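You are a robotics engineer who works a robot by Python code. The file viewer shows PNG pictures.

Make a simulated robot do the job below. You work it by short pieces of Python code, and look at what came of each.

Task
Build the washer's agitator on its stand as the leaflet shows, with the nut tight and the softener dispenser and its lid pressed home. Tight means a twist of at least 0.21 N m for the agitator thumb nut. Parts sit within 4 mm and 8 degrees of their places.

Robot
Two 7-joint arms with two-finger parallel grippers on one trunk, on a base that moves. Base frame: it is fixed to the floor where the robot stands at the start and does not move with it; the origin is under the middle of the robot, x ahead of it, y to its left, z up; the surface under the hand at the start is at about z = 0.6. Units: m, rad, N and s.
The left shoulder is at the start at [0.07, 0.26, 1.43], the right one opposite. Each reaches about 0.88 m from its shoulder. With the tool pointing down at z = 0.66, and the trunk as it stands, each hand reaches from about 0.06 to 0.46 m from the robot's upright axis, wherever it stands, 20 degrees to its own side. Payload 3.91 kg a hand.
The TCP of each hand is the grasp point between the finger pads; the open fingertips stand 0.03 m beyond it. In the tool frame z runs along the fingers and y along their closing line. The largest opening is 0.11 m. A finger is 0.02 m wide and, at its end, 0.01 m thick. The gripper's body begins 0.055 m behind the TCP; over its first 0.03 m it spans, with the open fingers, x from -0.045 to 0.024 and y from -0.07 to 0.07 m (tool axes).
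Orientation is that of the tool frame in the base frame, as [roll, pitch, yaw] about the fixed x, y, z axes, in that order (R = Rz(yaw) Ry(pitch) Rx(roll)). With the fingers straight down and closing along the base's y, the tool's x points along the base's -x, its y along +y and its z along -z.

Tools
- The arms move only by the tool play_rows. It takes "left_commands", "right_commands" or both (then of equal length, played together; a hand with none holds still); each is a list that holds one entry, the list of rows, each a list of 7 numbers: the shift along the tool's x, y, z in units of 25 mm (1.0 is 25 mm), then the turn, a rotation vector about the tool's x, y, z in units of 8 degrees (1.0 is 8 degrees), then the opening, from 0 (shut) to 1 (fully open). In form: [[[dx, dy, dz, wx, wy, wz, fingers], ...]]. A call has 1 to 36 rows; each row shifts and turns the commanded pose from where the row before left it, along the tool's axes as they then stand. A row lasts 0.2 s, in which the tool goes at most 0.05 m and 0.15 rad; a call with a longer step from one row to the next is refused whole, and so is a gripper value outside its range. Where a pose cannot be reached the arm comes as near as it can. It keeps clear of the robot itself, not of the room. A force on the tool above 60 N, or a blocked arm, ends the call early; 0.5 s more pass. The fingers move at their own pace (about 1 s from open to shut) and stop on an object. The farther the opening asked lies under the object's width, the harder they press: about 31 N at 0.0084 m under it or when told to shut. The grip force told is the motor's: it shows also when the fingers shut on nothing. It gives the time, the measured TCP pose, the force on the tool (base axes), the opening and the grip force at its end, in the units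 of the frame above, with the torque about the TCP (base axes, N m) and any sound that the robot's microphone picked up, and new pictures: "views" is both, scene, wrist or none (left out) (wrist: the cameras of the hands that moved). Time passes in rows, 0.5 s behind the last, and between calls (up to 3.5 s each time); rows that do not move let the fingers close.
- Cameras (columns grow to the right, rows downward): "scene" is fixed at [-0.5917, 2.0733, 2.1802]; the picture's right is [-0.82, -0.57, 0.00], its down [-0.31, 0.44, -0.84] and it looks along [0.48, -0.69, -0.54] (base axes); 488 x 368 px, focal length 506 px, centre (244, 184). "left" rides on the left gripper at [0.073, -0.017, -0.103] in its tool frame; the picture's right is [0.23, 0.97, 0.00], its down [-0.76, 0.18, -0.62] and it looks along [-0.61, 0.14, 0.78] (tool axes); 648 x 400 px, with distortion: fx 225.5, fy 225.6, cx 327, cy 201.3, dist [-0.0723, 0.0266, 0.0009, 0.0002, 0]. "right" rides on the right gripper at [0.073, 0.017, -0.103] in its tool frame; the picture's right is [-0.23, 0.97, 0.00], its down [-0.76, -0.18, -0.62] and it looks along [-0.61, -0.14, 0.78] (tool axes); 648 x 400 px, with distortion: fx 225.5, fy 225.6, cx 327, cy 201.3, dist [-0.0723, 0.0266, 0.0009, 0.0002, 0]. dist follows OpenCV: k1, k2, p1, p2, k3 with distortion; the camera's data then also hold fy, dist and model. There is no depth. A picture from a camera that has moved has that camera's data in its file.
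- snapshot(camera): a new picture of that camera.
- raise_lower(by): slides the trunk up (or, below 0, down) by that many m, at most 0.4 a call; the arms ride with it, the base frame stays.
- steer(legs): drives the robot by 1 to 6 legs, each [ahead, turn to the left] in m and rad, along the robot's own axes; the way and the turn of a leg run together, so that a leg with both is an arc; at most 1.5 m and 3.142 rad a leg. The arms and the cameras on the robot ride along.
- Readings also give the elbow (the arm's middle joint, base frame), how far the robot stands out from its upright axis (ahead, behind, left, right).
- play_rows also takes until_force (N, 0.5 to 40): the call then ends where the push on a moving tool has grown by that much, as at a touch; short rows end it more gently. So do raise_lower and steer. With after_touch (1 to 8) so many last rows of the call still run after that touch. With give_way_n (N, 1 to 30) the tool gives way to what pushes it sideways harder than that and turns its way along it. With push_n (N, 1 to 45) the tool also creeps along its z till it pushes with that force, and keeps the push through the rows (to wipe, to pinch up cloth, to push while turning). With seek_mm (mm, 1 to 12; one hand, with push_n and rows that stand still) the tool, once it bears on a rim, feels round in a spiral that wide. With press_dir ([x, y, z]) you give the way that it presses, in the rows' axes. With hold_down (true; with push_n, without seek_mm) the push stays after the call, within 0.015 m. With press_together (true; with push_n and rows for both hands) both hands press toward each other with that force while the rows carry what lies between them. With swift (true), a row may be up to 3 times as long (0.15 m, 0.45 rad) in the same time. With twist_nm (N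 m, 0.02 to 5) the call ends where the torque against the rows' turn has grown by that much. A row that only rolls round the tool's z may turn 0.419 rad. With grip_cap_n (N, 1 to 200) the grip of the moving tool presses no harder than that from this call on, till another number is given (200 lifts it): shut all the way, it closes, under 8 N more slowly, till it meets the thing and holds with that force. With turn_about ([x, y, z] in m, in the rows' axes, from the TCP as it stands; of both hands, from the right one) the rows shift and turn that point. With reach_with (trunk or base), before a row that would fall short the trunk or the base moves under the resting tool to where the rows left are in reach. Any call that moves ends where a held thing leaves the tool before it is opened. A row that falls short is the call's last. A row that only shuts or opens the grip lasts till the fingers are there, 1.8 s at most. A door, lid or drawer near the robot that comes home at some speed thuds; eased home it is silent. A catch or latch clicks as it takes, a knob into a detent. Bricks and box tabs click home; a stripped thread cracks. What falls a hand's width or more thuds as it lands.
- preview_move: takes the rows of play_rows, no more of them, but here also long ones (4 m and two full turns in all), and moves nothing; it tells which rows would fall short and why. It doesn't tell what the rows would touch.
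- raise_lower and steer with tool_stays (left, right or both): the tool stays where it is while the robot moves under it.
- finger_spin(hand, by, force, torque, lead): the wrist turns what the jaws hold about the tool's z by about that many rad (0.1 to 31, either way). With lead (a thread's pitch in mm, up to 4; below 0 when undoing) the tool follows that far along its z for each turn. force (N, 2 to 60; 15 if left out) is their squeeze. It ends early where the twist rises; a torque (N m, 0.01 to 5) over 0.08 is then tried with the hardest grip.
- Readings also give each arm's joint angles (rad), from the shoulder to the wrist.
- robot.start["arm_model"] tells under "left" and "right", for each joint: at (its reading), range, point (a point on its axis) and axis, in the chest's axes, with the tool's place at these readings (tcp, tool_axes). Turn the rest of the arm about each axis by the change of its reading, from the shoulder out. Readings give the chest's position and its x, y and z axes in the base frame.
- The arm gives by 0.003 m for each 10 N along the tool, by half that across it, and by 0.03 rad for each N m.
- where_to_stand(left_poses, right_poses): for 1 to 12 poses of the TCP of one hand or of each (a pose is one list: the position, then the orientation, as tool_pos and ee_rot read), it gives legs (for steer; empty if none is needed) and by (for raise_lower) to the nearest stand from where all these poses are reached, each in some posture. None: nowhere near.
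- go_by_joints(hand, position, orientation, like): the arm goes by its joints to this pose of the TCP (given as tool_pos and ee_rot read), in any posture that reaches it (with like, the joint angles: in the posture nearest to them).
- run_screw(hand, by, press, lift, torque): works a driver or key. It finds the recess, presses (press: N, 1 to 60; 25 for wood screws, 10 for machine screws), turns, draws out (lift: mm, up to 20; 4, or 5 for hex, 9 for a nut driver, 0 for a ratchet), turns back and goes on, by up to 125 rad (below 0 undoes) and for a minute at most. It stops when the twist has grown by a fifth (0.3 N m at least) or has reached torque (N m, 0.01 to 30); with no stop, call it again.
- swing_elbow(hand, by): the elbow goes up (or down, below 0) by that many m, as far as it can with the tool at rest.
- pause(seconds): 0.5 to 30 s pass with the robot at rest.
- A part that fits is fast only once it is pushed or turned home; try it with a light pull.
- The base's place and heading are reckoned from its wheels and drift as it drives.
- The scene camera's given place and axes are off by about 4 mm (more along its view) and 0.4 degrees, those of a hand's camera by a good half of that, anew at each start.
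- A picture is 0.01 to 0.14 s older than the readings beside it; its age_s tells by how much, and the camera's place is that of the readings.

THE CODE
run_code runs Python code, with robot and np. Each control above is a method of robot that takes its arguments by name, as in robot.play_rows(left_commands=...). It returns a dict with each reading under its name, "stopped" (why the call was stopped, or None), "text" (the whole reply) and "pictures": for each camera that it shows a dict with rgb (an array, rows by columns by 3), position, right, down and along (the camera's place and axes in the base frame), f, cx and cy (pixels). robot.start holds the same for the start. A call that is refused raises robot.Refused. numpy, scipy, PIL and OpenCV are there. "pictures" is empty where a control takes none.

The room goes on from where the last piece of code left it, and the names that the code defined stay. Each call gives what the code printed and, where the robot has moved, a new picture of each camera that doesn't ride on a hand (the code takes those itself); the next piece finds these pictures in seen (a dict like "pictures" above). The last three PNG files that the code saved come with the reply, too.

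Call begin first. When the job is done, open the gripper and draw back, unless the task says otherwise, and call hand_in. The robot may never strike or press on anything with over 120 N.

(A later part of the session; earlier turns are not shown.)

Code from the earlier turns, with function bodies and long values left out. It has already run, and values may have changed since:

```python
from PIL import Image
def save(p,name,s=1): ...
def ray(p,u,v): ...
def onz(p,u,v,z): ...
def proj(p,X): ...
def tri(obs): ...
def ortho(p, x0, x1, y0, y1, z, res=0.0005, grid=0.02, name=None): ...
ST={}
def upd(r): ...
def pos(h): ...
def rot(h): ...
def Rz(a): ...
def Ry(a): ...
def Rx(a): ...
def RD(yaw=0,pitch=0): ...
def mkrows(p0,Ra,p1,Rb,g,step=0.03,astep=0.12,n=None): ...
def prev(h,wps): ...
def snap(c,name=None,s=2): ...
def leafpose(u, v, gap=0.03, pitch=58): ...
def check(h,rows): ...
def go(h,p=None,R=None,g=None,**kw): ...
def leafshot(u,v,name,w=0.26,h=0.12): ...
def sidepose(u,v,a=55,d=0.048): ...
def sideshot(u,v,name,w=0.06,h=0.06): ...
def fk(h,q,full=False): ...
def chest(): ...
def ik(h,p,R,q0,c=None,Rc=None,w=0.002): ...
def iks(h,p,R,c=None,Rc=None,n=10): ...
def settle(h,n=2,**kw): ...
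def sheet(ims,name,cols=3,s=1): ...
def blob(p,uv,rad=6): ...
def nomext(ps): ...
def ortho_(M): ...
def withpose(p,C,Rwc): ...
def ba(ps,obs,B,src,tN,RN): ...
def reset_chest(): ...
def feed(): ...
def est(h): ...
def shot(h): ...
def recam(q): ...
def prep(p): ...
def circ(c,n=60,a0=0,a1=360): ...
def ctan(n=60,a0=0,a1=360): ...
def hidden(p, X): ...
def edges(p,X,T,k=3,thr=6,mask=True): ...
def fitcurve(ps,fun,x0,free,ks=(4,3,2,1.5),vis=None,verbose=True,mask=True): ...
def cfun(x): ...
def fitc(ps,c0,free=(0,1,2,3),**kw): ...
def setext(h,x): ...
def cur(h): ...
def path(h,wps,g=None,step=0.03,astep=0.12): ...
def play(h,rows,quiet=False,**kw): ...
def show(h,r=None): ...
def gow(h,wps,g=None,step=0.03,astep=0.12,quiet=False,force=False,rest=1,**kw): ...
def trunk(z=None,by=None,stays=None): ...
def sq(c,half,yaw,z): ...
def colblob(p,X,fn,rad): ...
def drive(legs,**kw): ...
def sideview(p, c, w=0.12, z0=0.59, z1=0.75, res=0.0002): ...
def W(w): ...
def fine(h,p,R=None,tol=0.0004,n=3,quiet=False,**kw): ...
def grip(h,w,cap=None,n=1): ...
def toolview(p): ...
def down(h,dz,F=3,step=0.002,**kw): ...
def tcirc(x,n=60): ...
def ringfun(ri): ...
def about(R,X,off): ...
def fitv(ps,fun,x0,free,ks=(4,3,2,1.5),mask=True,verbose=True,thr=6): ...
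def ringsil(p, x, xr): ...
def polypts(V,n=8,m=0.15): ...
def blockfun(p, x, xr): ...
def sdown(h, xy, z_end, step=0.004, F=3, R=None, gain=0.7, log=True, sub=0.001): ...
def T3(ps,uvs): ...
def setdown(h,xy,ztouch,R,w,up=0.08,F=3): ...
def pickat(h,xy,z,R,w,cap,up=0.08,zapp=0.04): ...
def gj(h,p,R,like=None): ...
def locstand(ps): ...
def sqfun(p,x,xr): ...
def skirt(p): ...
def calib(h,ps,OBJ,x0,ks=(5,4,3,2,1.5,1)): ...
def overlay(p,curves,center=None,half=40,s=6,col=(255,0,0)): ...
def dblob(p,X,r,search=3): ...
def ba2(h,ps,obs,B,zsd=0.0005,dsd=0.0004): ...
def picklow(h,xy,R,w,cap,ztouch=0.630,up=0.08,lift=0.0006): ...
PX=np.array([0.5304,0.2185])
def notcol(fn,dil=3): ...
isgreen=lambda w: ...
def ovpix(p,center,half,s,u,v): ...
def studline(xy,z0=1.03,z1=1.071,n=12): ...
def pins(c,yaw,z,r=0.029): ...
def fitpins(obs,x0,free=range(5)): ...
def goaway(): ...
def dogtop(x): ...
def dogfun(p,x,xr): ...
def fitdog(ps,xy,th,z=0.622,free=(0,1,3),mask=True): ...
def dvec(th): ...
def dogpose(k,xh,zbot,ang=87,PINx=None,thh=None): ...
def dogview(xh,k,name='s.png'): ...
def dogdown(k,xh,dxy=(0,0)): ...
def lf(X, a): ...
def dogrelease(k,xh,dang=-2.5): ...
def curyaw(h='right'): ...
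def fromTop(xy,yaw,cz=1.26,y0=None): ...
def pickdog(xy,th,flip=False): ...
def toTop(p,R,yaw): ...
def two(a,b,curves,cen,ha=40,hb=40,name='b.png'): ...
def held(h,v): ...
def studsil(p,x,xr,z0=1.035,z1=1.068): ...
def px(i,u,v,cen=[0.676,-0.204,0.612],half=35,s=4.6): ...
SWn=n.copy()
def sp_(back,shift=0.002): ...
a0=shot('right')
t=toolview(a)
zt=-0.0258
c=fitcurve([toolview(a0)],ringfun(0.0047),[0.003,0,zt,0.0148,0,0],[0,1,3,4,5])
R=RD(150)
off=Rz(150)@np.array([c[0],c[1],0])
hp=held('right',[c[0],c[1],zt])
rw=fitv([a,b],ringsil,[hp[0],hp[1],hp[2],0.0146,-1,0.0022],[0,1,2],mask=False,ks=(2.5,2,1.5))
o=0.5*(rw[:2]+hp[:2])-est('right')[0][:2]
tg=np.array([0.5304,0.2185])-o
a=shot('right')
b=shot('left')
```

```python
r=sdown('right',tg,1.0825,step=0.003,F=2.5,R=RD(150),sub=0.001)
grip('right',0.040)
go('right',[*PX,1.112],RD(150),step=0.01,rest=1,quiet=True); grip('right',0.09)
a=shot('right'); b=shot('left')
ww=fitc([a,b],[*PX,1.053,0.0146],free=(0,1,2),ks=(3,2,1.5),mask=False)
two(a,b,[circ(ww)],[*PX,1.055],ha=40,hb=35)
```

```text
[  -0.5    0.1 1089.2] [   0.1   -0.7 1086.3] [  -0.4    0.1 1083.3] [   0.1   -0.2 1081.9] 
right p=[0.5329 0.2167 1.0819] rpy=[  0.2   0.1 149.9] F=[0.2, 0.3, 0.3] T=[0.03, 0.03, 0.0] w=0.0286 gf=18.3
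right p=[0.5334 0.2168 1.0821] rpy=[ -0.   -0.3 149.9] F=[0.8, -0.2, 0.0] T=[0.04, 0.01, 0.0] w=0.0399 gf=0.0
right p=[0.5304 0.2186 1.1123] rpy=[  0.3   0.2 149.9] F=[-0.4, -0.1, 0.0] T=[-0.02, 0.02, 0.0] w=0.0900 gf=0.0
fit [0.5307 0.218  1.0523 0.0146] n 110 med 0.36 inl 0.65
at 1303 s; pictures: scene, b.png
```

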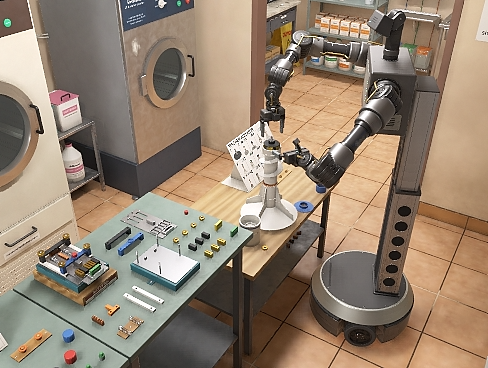

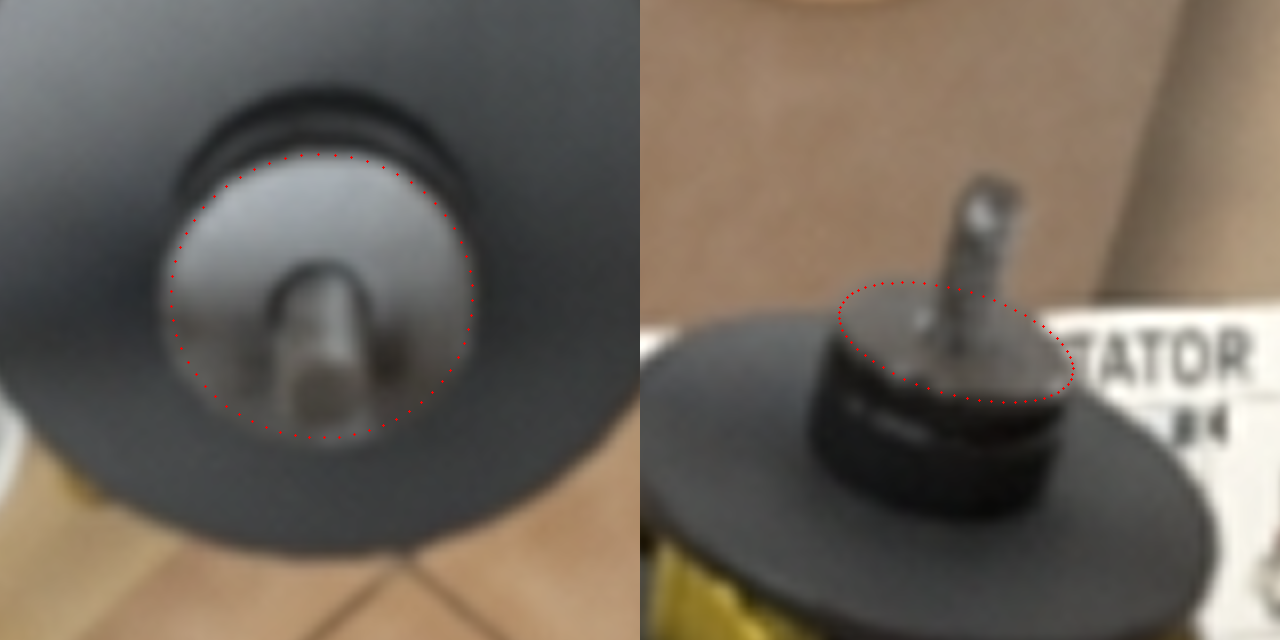

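```python
gow('right',[([*PX,1.15],RD(150)),([0.56,0.0,1.15],RD(200))],g=1.0,quiet=True)
gow('left',[([0.30,0.42,1.05],RD(-210,-20)),([0.35,0.48,1.05],RD(-120))],quiet=True)
go('left',[0.36,0.47,0.95],RD(-90),quiet=True)
show('left'); print(ST['left_joint angles'])
a=shot('left'); save(a,'a.png',2)
```

```text
left p=[0.3597 0.4696 0.9488] rpy=[  0.1  -0.1 -89.9] F=[-0.1, 0.2, 0.5] T=[0.0, -0.04, 0.0] w=0.1099 gf=0.0
[1.443, 0.634, -2.066, 1.682, -1.009, -0.162, 0.597]
at 1313 s; pictures: scene, a.png
```

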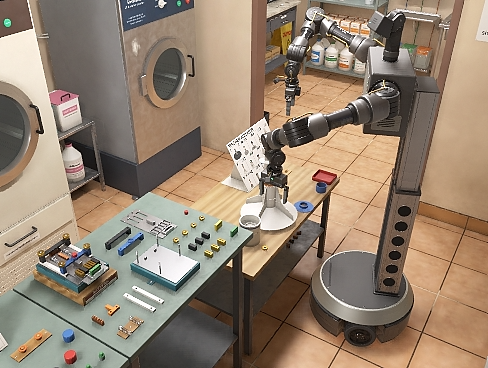

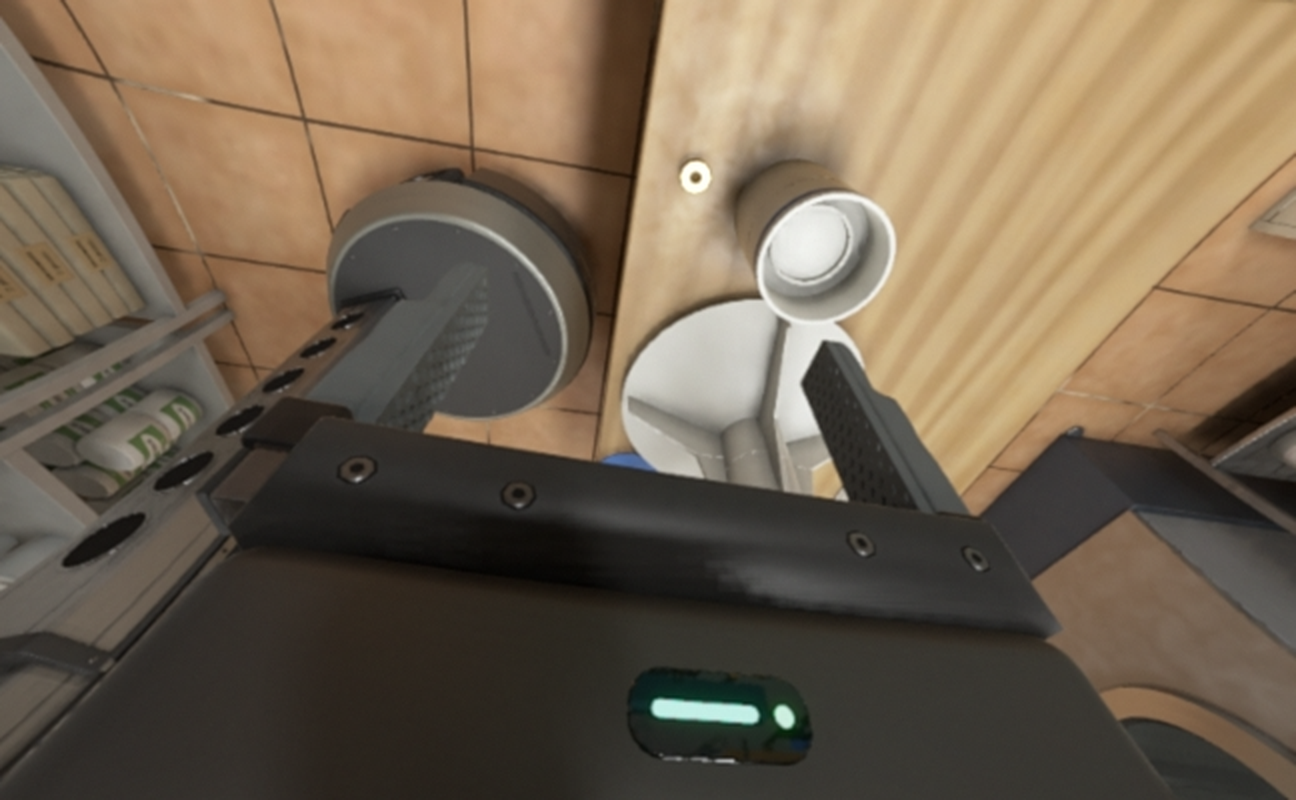

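```python
print(onz(a,695/2,177/2,0.61))
trunk(1.26,stays='right')
V=[]
for yaw,p in [(-90,[0.39,0.48,0.80]),(-45,[0.39,0.47,0.78]),(0,[0.39,0.46,0.78])]:
    go('left',p,RD(yaw),rest=3,quiet=True); V.append(shot('left'))
sheet([v['rgb'] for v in V],'a.png',cols=2)
N0=onz(a,695/2,177/2,0.61)
sheet([overlay(v,[np.array([N0])],center=N0,half=25,s=8) for v in V],'b.png',cols=3)
```

```text
[0.3998 0.46   0.61  ]
chest z 1.2606
at 1321 s; pictures: scene, a.png, b.png
```

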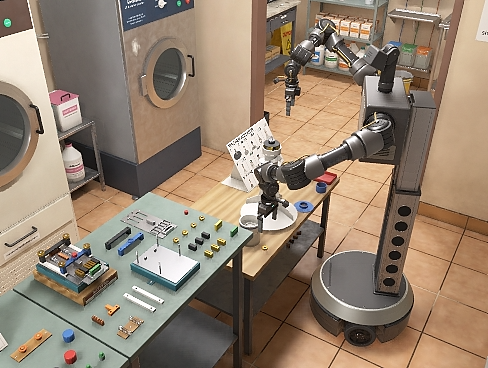

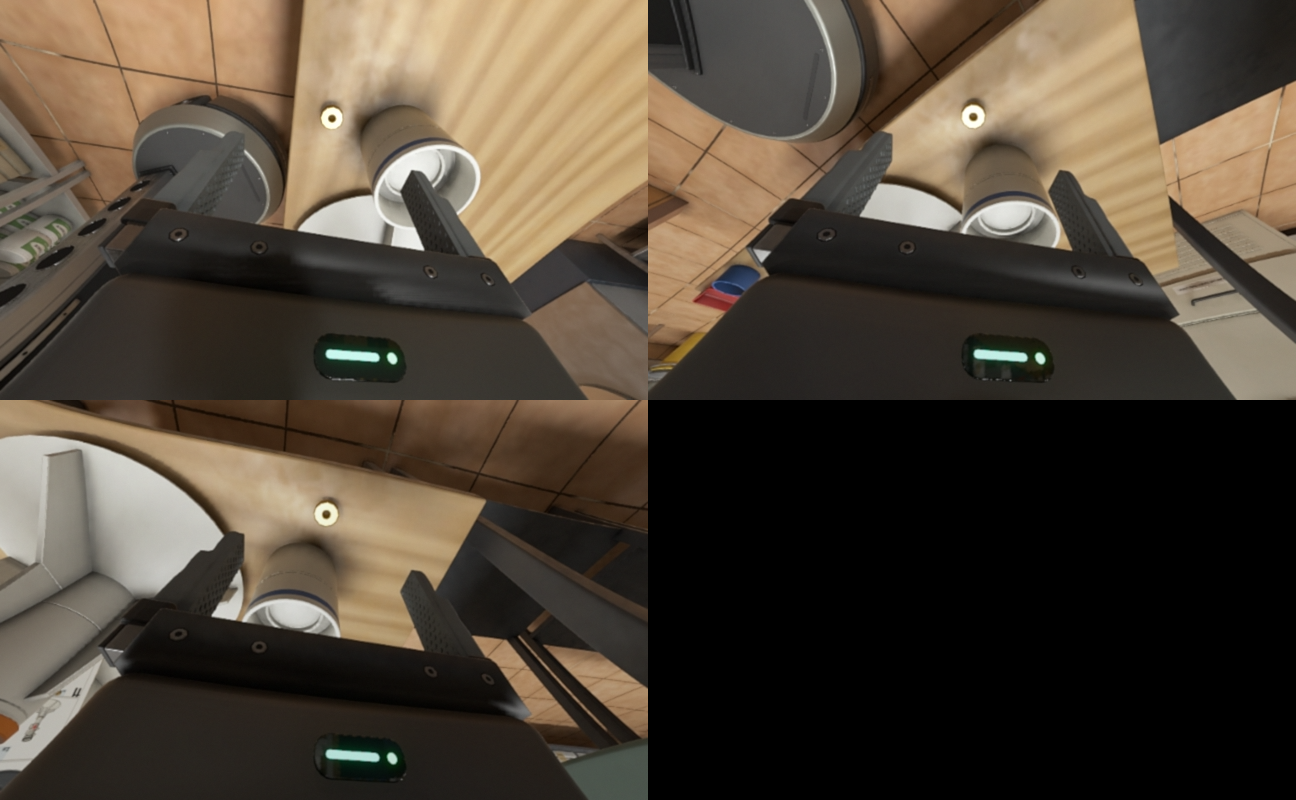

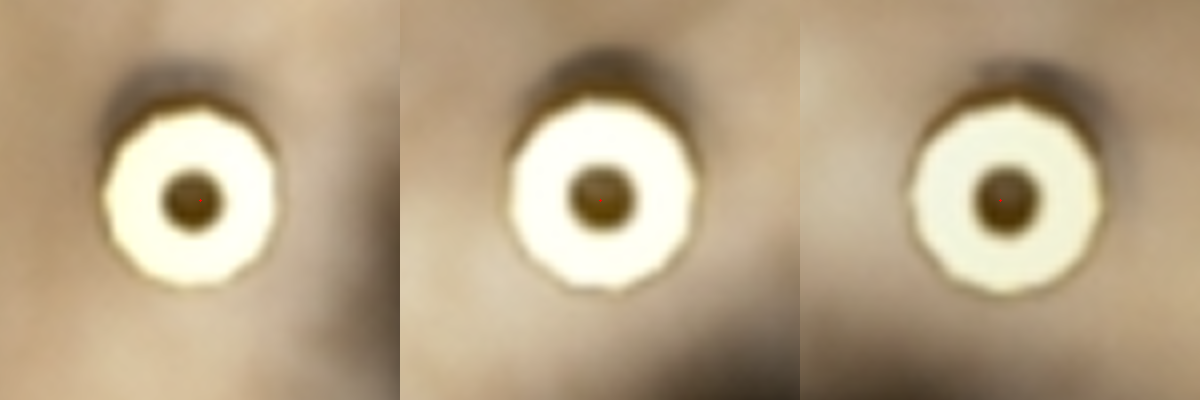

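```python
nt=fitc(V,[0.3995,0.460,0.612,0.014],ks=(3,2,1.5)); nh=fitc(V,[nt[0],nt[1],nt[2],0.0045],ks=(2,1.5))
dr=fitc(V+[a],[0.497,0.4457,0.72,0.052],ks=(4,3,2,1.5))
ds=fitv(V,studsil,[0.497,0.4457,0.72,0.052,0.61,0.70],[0,1,3])
print(np.hypot(*(dr[:2]-nt[:2])),np.degrees(np.arctan2(*(dr[:2]-nt[:2])[::-1])))
sheet([overlay(v,[circ(dr),studsil(v,ds,ds)[0],circ([ds[0],ds[1],0.6,ds[3]])],center=[0.497,0.4457,0.68],half=80,s=4) for v in [V[0],V[1],V[2],a]],'b.png',cols=2)
```

```text
fit [0.3985 0.4608 0.6135 0.0135] n 180 med 0.17 inl 0.97
fit [0.3985 0.4608 0.6138 0.0047] n 180 med 0.14 inl 1.0
fit [0.4981 0.4449 0.7223 0.0524] n 138 med 0.17 inl 0.83
fit [0.4982 0.4452 0.72   0.0536 0.61   0.7   ] n 91 med 0.4 inl 0.57
0.10088404995474262 -9.062222596308086
at 1321 s; pictures: b.png
```

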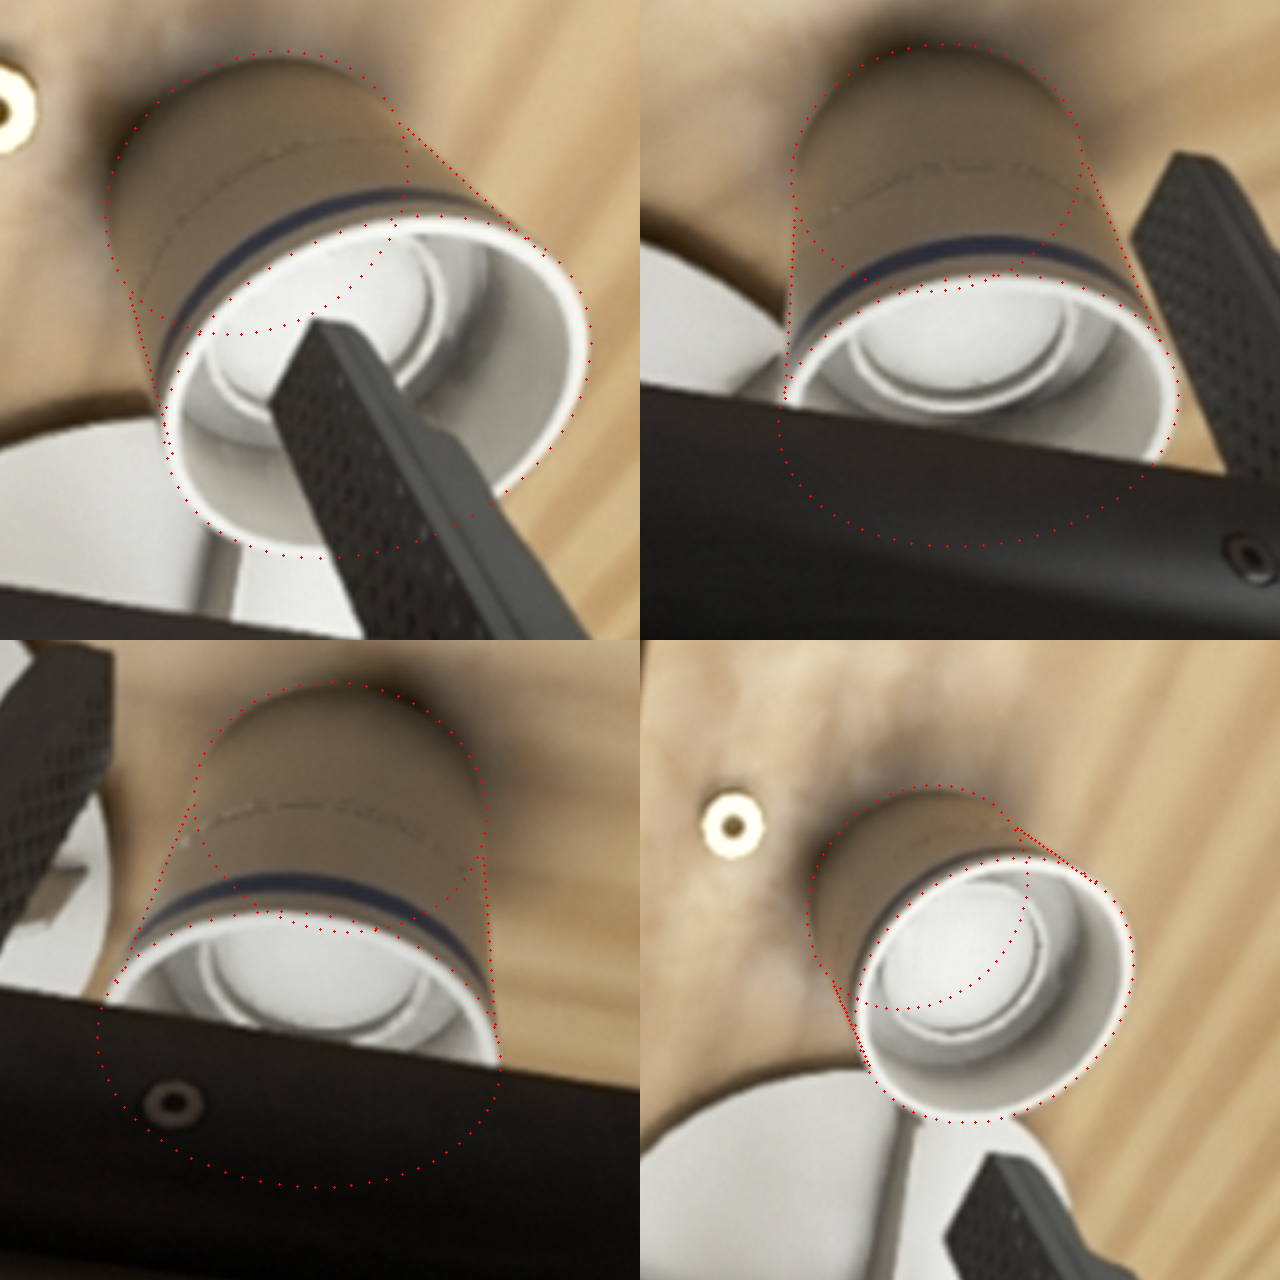

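```python
NT=nt.copy(); DR=dr.copy()
Rn=RD(-9,14); print(Rn[:,2])
tip=np.array([NT[0]+0.0008,NT[1],0.6045]); pn=tip-0.03*Rn[:,2]
go('left',[0.36,0.466,0.78],Rn,quiet=True); grip('left',0.042)
go('left',pn-0.06*Rn[:,2],Rn,step=0.01,until_force=4,rest=0)
r=go('left',pn-0.03*Rn[:,2],Rn,step=0.005,until_force=3,rest=0); assert not r['stopped']
fine('left',pn-0.025*Rn[:,2],Rn,tol=0.0007)
a=shot('left'); n2=fitc([a],NT,free=(0,1),ks=(3,2,1.5))
s=robot.snapshot(camera='scene')['pictures']['scene']
sheet([overlay(a,[circ(n2)],half=80,s=4),overlay(s,[circ(DR)],center=[0.42,0.46,0.7],half=40,s=8)],'b.png',cols=2)
```

```text
[ 0.2389 -0.0378 -0.9703]
left p=[0.36   0.4656 0.7804] rpy=[ -0.1 -14.1  -8.9] F=[0.0, -0.2, 0.3] T=[-0.03, 0.01, -0.01] w=0.0418 gf=0.0
left p=[0.3775 0.4636 0.6928] rpy=[ -0.1 -14.1  -9. ] F=[-0.7, 0.1, -0.1] T=[-0.03, -0.01, -0.02] w=0.0418 gf=0.0
left p=[0.3842 0.4624 0.6628] rpy=[ -0.1 -14.1  -8.9] F=[0.4, 0.5, 0.0] T=[-0.02, 0.04, -0.02] w=0.0418 gf=0.1
left p=[0.3857 0.4628 0.6583] rpy=[ -0.  -14.1  -8.8] F=[-0.2, 0.7, 0.1] T=[-0.01, -0.03, 0.01] w=0.0418 gf=0.0
fit [0.398  0.4607 0.6135 0.0135] n 58 med 0.2 inl 0.71
at 1331 s; pictures: scene, b.png
```

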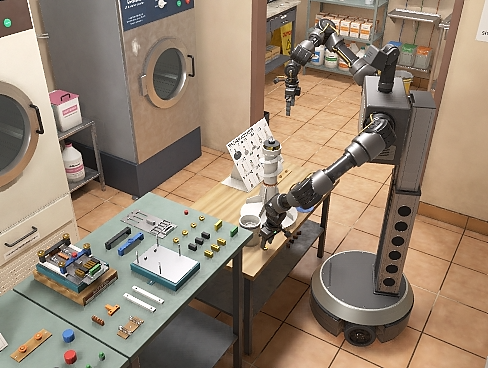

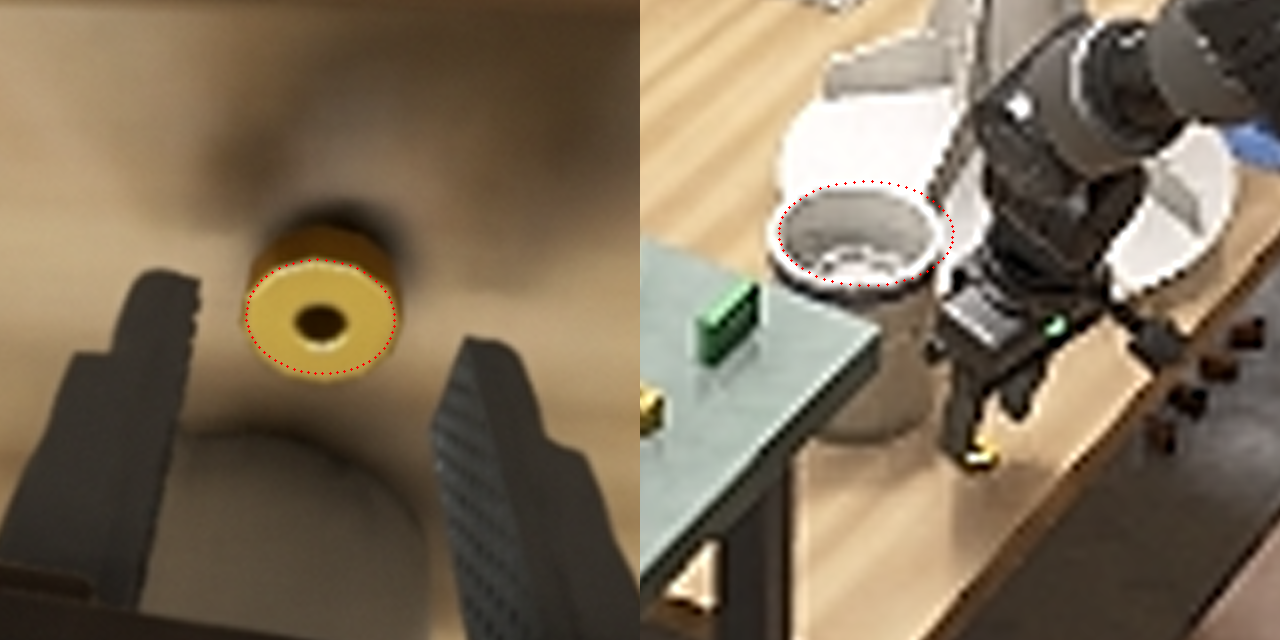

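```python
r=go('left',pn-0.002*Rn[:,2],Rn,step=0.003,until_force=2.5,rest=0); assert not r['stopped']
fine('left',pn,Rn,tol=0.0007)
grip('left',0,cap=15); z0=est('left')[0][2]
go('left',cur('left')[0]+[-0.002,0,0.012],None,step=0.004,quiet=True)
go('left',[0.392,0.535,z0+0.012],None,step=0.012,quiet=True,rest=2)
r=down('left',0.016,2,0.001); print(z0)
grip('left',0.042)
go('left',cur('left')[0]-0.05*Rn[:,2],None,step=0.012,quiet=True)
go('left',[0.398,0.535,0.685],RD(-9),rest=3)
a=shot('left'); n2=fitc([a],[0.398,0.534,NT[2],NT[3]],free=(0,1),ks=(6,4,3,2,1.5)); n3=fitc([a],[n2[0],n2[1],NT[2],0.0047],free=(0,1),ks=(2,1.5))
Image.fromarray(overlay(a,[circ(n2),circ(n3)],half=40,s=10)).save('b.png'); save(a,'a.png',2)
```

```text
left p=[0.3907 0.4618 0.6343] rpy=[ -0.1 -14.1  -8.9] F=[-0.2, 0.4, -0.6] T=[0.02, -0.04, 0.0] w=0.0418 gf=0.0
left p=[0.3923 0.4628 0.6337] rpy=[ -0.  -14.1  -8.8] F=[-0.2, -1.1, 0.3] T=[-0.02, 0.0, -0.03] w=0.0418 gf=0.0
left p=[0.3918 0.4621 0.6332] rpy=[  0.3 -13.7  -8.9] F=[0.3, 0.2, 0.4] T=[0.01, 0.0, 0.01] w=0.0274 gf=15.2
left p=[0.3933 0.535  0.6341] rpy=[  0.2 -13.7  -8.9] F=[-0.5, 0.6, 0.3] T=[0.01, 0.02, 0.01] w=0.0274 gf=15.1 STOP:stopped in row 14 (left hand): the force on the tool changed by as much as was asked; the commanded pose now lies on the row's line, as far along as the tool got | stopped in row 14 (left hand): the force on the tool changed by as much as was asked; the commanded pose now lies on the row's line, as far along as the tool got
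0.6332217779845452
left p=[0.3929 0.5355 0.6337] rpy=[  0.2 -13.6  -8.9] F=[-0.4, 0.2, 0.7] T=[-0.04, -0.01, 0.0] w=0.0425 gf=0.1
left p=[0.3983 0.534  0.6855] rpy=[-0.1 -0.2 -9.3] F=[-0.2, -0.7, -0.3] T=[-0.04, -0.02, -0.01] w=0.0425 gf=0.0
fit [0.3988 0.5332 0.6135 0.0135] n 60 med 0.18 inl 0.92
fit [0.3994 0.5329 0.6135 0.0047] n 60 med 0.09 inl 0.9
at 1347 s; pictures: scene, b.png, a.png
```

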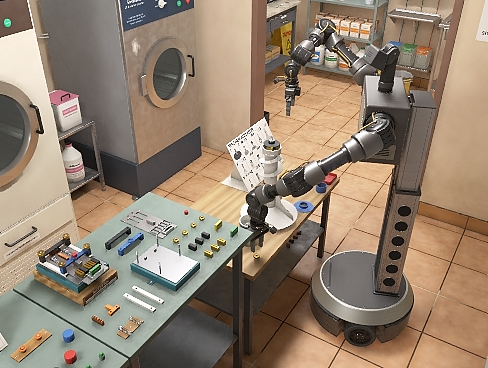

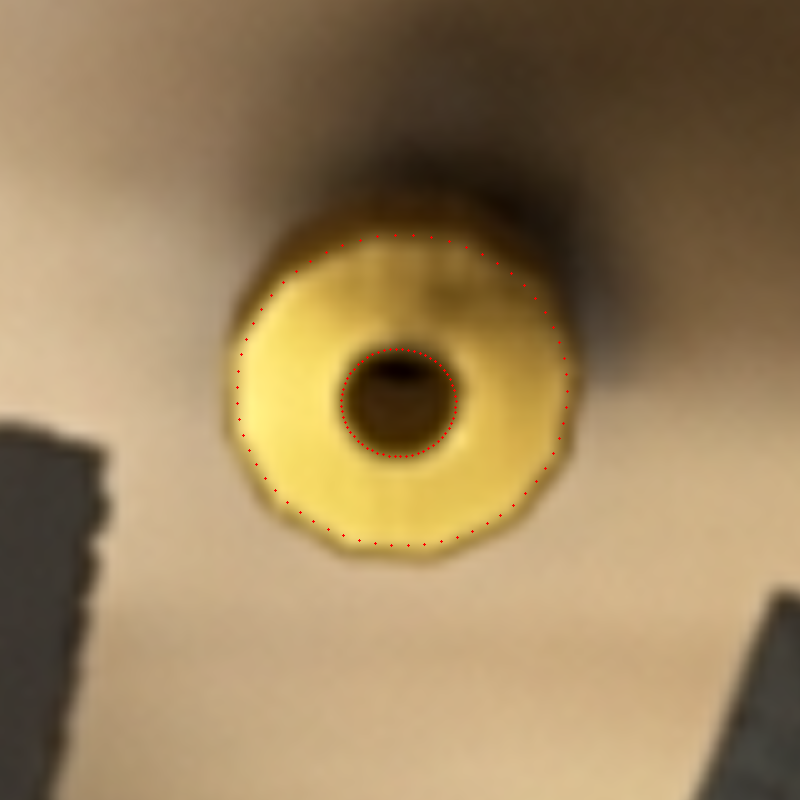

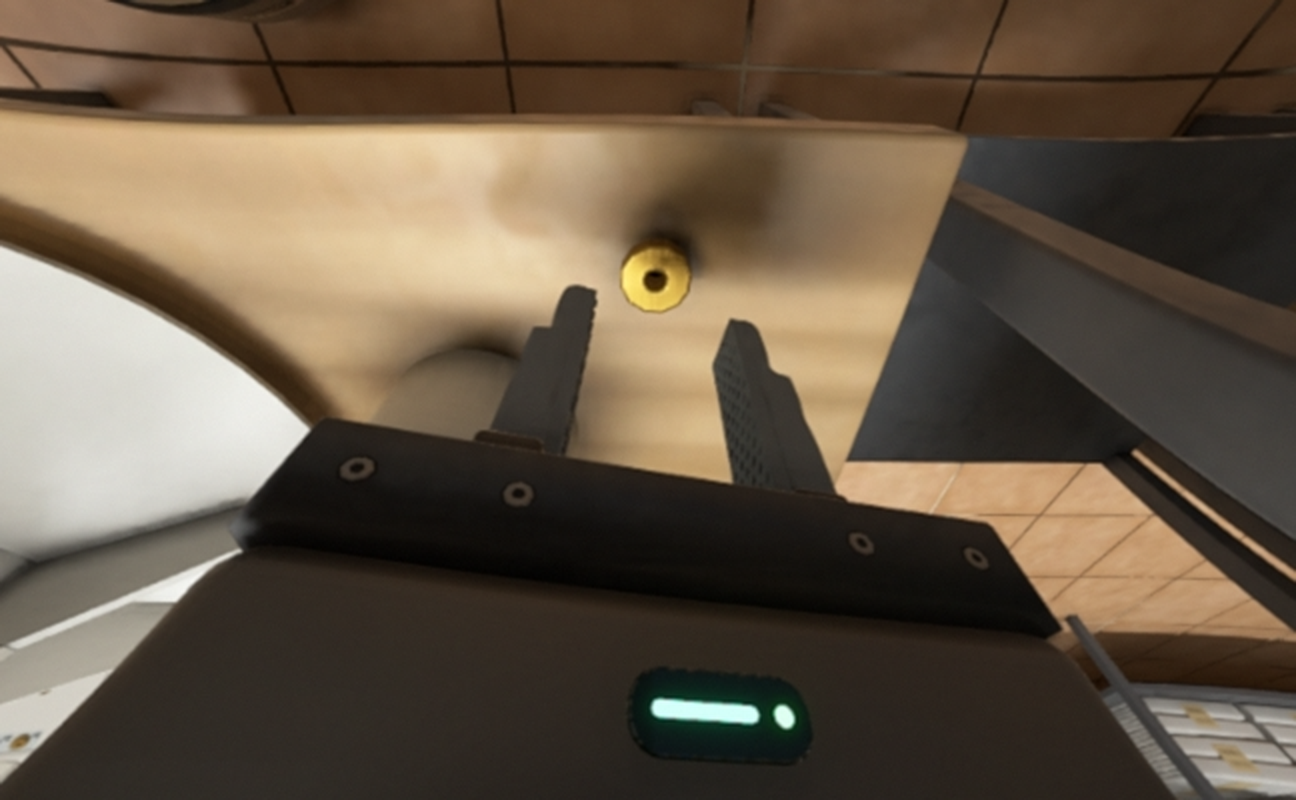

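```python
Rn=RD(-39)
go('left',[0.399,0.533,0.685],Rn,quiet=True,rest=2)
a=shot('left'); n2=fitc([a],[0.399,0.533,NT[2],0.0138],free=(0,1),ks=(3,2,1.5)); n3=fitc([a],[n2[0],n2[1],NT[2],0.0047],free=(0,1),ks=(2,1.5))
xy=0.5*(n2[:2]+n3[:2])
zg=picklow('left',xy,Rn,0.040,25,up=0.07,lift=0.0018); print(zg)
a=shot('left'); t=toolview(a); zt=NT[2]-zg
c=fitc([t],[0,0,zt,0.0138],free=(0,1,3),ks=(3,2,1.5)); c3=fitc([t],[c[0],c[1],zt,0.0047],free=(0,1,3),ks=(2,1.5))
Image.fromarray(overlay(t,[circ(c),circ(c3)],half=40,s=9)).save('b.png')
```

```text
fit [0.3978 0.5346 0.6135 0.0138] n 60 med 0.41 inl 0.6
fit [0.3983 0.5339 0.6135 0.0047] n 60 med 0.15 inl 0.85
left p=[0.3985 0.5346 0.63  ] rpy=[  0.1  -0.  -39. ] F=[0.7, -0.2, 1.1] T=[-0.03, 0.02, -0.02] w=0.0405 gf=0.0 STOP:stopped in row 7 (left hand): the force on the tool changed by as much as was asked; the commanded pose now lies on the row's line, as far along as the tool got | stopped in row 7 (left hand): the force on the tool changed by as much as was asked; the commanded pose now lies on the row's line, as far along as the tool got
left p=[0.3981 0.5338 0.6315] rpy=[ -0.    0.  -39.1] F=[0.1, -0.8, 0.4] T=[-0.04, -0.02, 0.0] w=0.0404 gf=0.1
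left p=[0.3983 0.5347 0.6316] rpy=[ -0.    0.  -39.1] F=[-0.1, -0.2, 0.4] T=[-0.01, -0.02, -0.01] w=0.0287 gf=24.0
left p=[0.3987 0.5333 0.7022] rpy=[  0.   -0.  -39.1] F=[-0.2, 0.1, -0.4] T=[-0.02, -0.02, -0.01] w=0.0287 gf=24.2
0.6315844629750882
fit [-0.0001  0.     -0.0181  0.0145] n 35 med 0.33 inl 0.51
fit [ 0.0005 -0.0007 -0.0181  0.0051] n 56 med 0.14 inl 0.8
at 1359 s; pictures: scene, b.png
```

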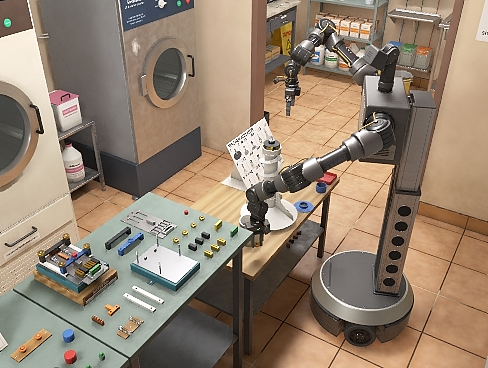

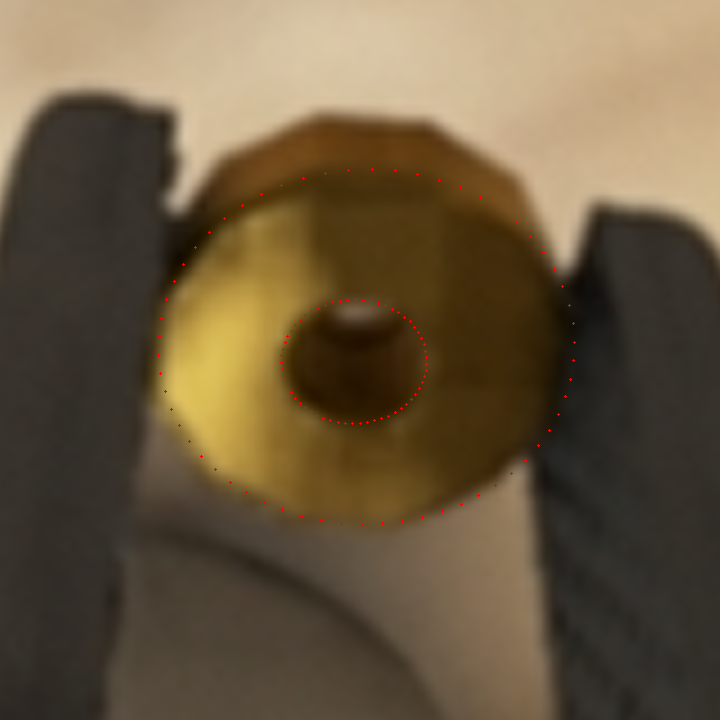

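```python
NC=np.array([0.0003,-0.0004,zt])
gow('left',[([0.39,0.50,0.80],RD(-39)),([0.37,0.45,1.0],RD(-60))],quiet=True)
trunk(1.40,stays='right')
show('left'); show('right')
for yaw in (270,290,310,250):
    Rr=RD(yaw,-80); pv=about(Rr,[*PX,1.045],[0,0,0.16])
    rows=path('right',[([0.58,-0.02,1.13],RD(yaw)),([0.58,0.0,1.10],RD(yaw,-40)),(pv,Rr)],None,0.1,0.4)
    print(yaw,pv,check('right',rows))
print(check('left',path('left',[([*PX,1.15],RD(-70)),([*PX,1.08],RD(-70)),([*PX,1.08],RD(10)),([*PX,1.08],RD(-110)),([*PX,1.08],RD(-230))],None,0.1,0.4)))
```

```text
chest z 1.3993
left p=[0.3683 0.4506 1.1395] rpy=[  0.1  -0.2 -59.8] F=[0.2, -0.3, -0.6] T=[0.03, 0.0, 0.01] w=0.0287 gf=23.7
right p=[0.56   0.0019 1.1484] rpy=[   0.1   -0.  -159.8] F=[0.7, 0.2, -0.3] T=[0.0, -0.02, 0.02] w=0.1099 gf=0.2
270 [0.5304 0.0609 1.0728] (True, 'every row is in reach')
290 [0.5843 0.0704 1.0728] (True, 'every row is in reach')
310 [0.6317 0.0978 1.0728] (True, 'every row is in reach')
250 [0.4765 0.0704 1.0728] (True, 'every row is in reach')
(True, 'every row is in reach')
at 1364 s; pictures: scene
```

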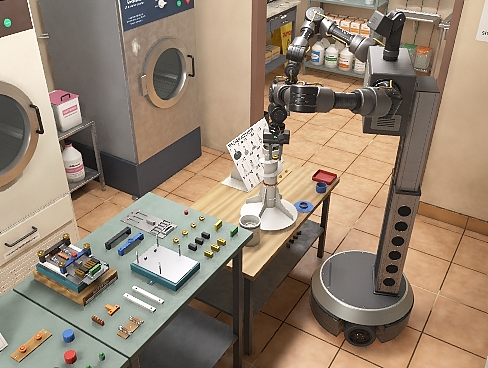

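```python
Rr=RD(270,-80); pv=about(Rr,[*PX,1.045],[0,0,0.16])
gow('right',[([0.58,-0.02,1.13],RD(270)),([0.56,0.0,1.10],RD(270,-40)),(pv,Rr)],quiet=True)
RN=RD(-90)
go('left',[*PX,1.15],RN,quiet=True)
fine('left',[*PX,1.118],RN,tol=0.0005)
a=shot('left'); b=shot('right')
hp=held('left',NC); print(hp)
nn=fitv([a,b],ringsil,[*hp,0.0142,-1,0.0135],[0,1,2],mask=False,ks=(3,2,1.5))
cp=fitv([a,b],ringsil,[*PX,1.0355,0.040,-1,0.0035],[0,1,2],mask=False,ks=(3,2,1.5))
sheet([overlay(p,[ringsil(p,nn,nn)[0],circ([*nn[:3],0.0048]),studline(PX,1.053),circ([*PX,1.071,0.00375],20)],center=[*PX,1.075],half=45,s=7) for p in (a,b)],'b.png',cols=2)
```

```text
left p=[0.5296 0.2178 1.1179] rpy=[  0.3  -0.  -89.9] F=[-0.7, -0.2, -0.7] T=[0.01, -0.03, 0.01] w=0.0287 gf=24.1
[0.5293 0.2175 1.0998]
fit [ 0.5297  0.2161  1.0996  0.0142 -1.      0.0135] n 83 med 0.35 inl 0.6
fit [ 0.5302  0.2179  1.0358  0.04   -1.      0.0035] n 85 med 0.39 inl 0.59
at 1375 s; pictures: scene, b.png
```

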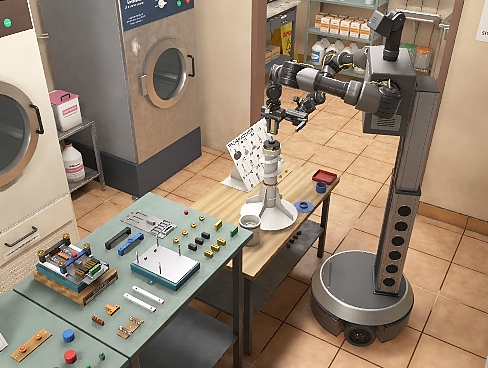

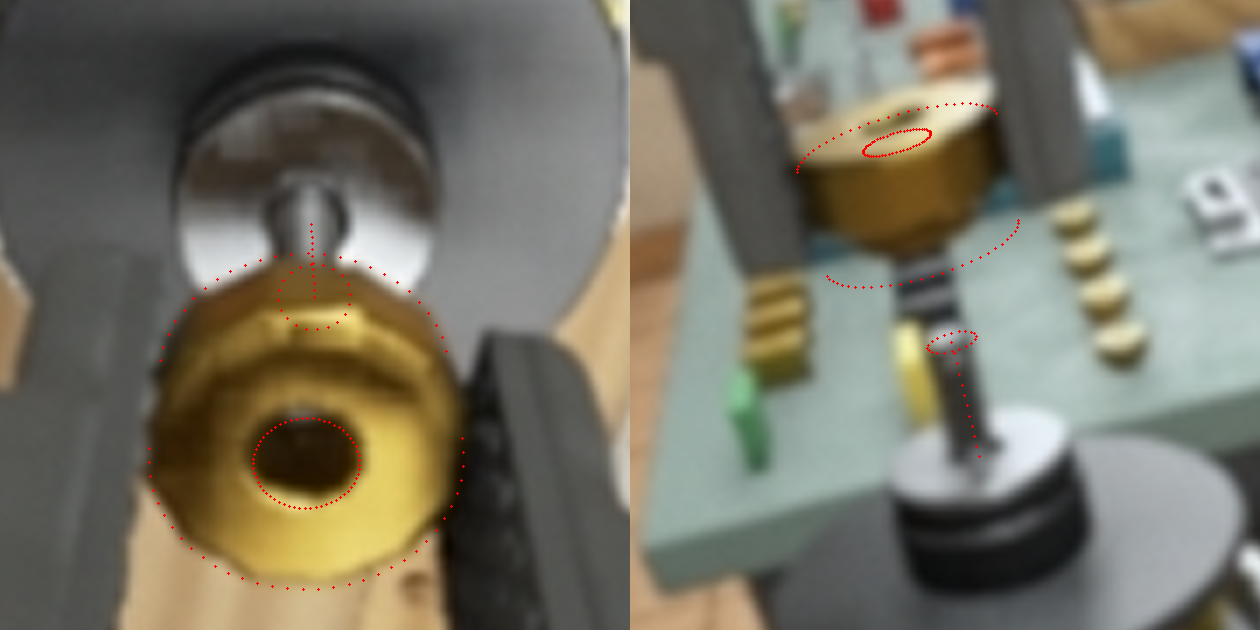

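```python
def pxo(p,u,v,cen,half,s):
    u0,v0=proj(p,cen)[0]-half
    return (p,u0+u/s,v0+v/s)
cen=[*PX,1.075]
X,e=tri([pxo(a,308,455,cen,45,7),pxo(b,893-630,125,cen,45,7)]); print('hole',X,e)
Xw,e=tri([pxo(a,307,212,cen,45,7),pxo(b,979-630,455,cen,45,7)]); print('washer',Xw,e)
nh=fitc([a,b],[*X,0.0047],free=(0,1,2),ks=(1.5,1.2),mask=False)
ww=fitc([a,b],[*Xw,0.0148],free=(0,1,2),ks=(2,1.5),mask=False)
im=sideview(b,[*PX],w=0.07,z0=1.03,z1=1.115,res=0.0001)
sheet([im,overlay(b,[circ(nh),circ([*nh[:3],0.0142]),circ(ww)],center=cen,half=42,s=10)],'b.png',cols=2)
```

```text
hole [0.5295 0.218  1.1012] [0.0001, 0.0001]
washer [0.53   0.2197 1.0525] [0.0004, 0.0004]
fit [0.5294 0.2183 1.1015 0.0047] n 116 med 0.13 inl 0.78
fit [0.5299 0.2193 1.0533 0.0148] n 109 med 0.27 inl 0.73
at 1375 s; pictures: b.png
```

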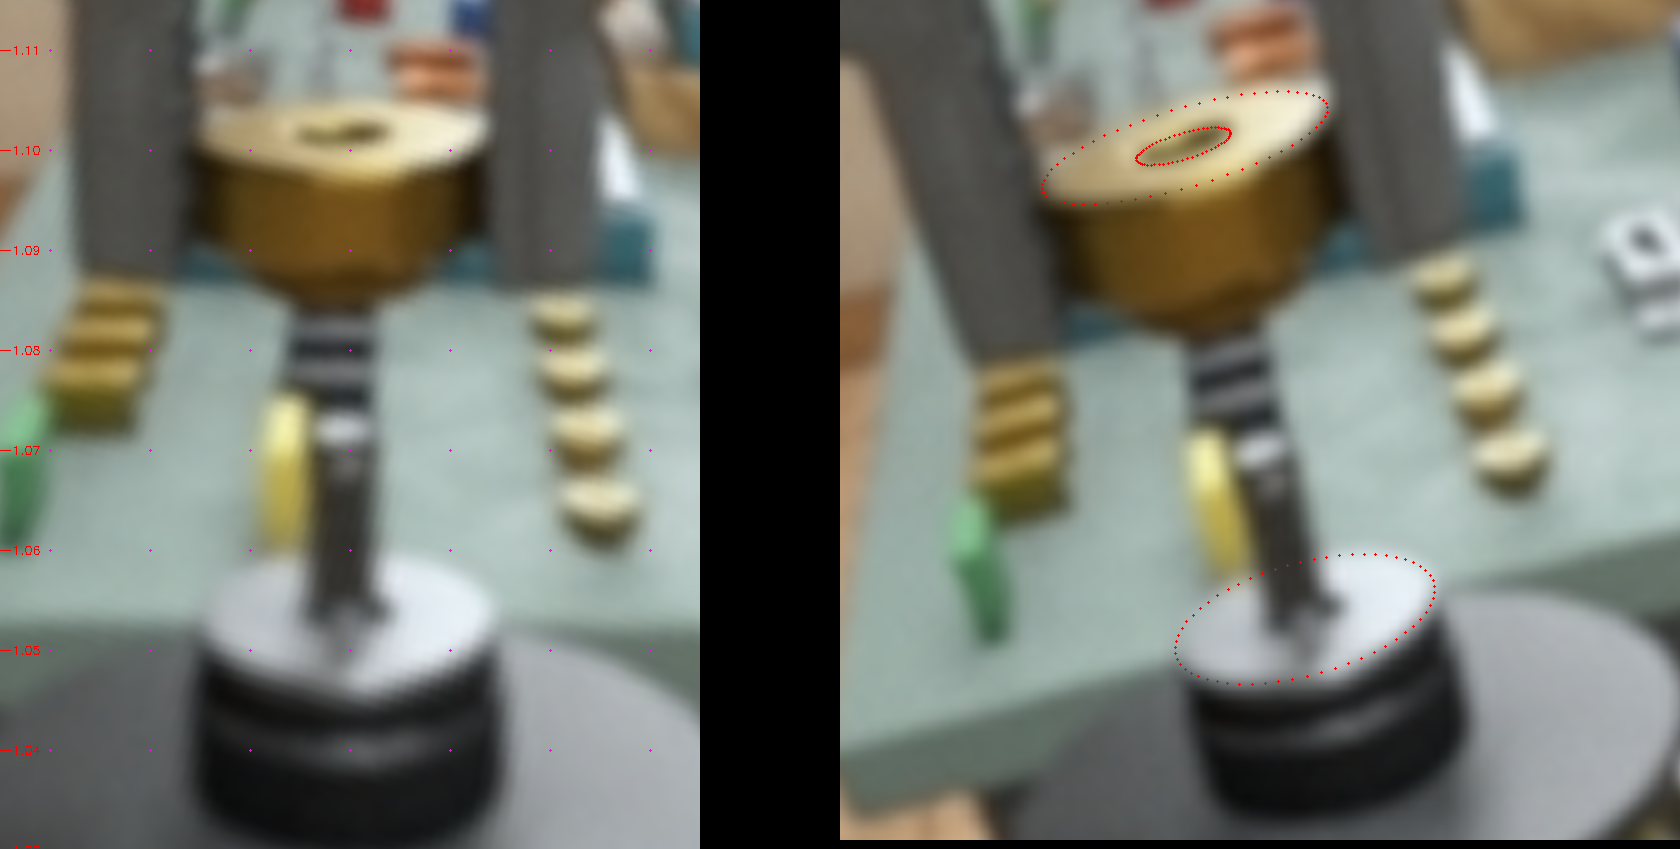

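```python
RN=RD(0)
go('left',[0.5297,0.2186,1.118],RN,quiet=True)
fine('left',[0.5297,0.2186,1.118],RN,tol=0.0004)
a=shot('left'); b=shot('right')
nh=fitc([a],[0.5297,0.2186,est('left')[0][2]-0.0164,0.0047],free=(0,1),ks=(2,1.5,1.2),mask=False)
ww=fitc([a,b],[0.53,0.219,1.0533,0.0148],free=(0,1,2),ks=(2,1.5),mask=False)
sheet([sideview(a,[0.5297,0.2186],w=0.06,z0=1.035,z1=1.115,res=0.0001),sideview(b,[0.5297,0.2186],w=0.06,z0=1.035,z1=1.115,res=0.0001)],'b.png',cols=2)
Image.fromarray(overlay(a,[circ(nh),studline((0.5297,0.2186),1.053),circ([0.5297,0.2186,1.053,0.00375],20)],center=[*PX,1.075],half=45,s=9)).save('c.png')
```

```text
left p=[0.5293 0.2183 1.119 ] rpy=[-0.3 -0.1 -0.1] F=[0.6, 0.3, -0.9] T=[0.01, 0.01, 0.05] w=0.0287 gf=24.0
fit [0.5286 0.2176 1.1026 0.0047] n 54 med 0.3 inl 0.63
fit [0.5301 0.2178 1.0531 0.0148] n 102 med 0.24 inl 0.75
at 1380 s; pictures: scene, b.png, c.png
```

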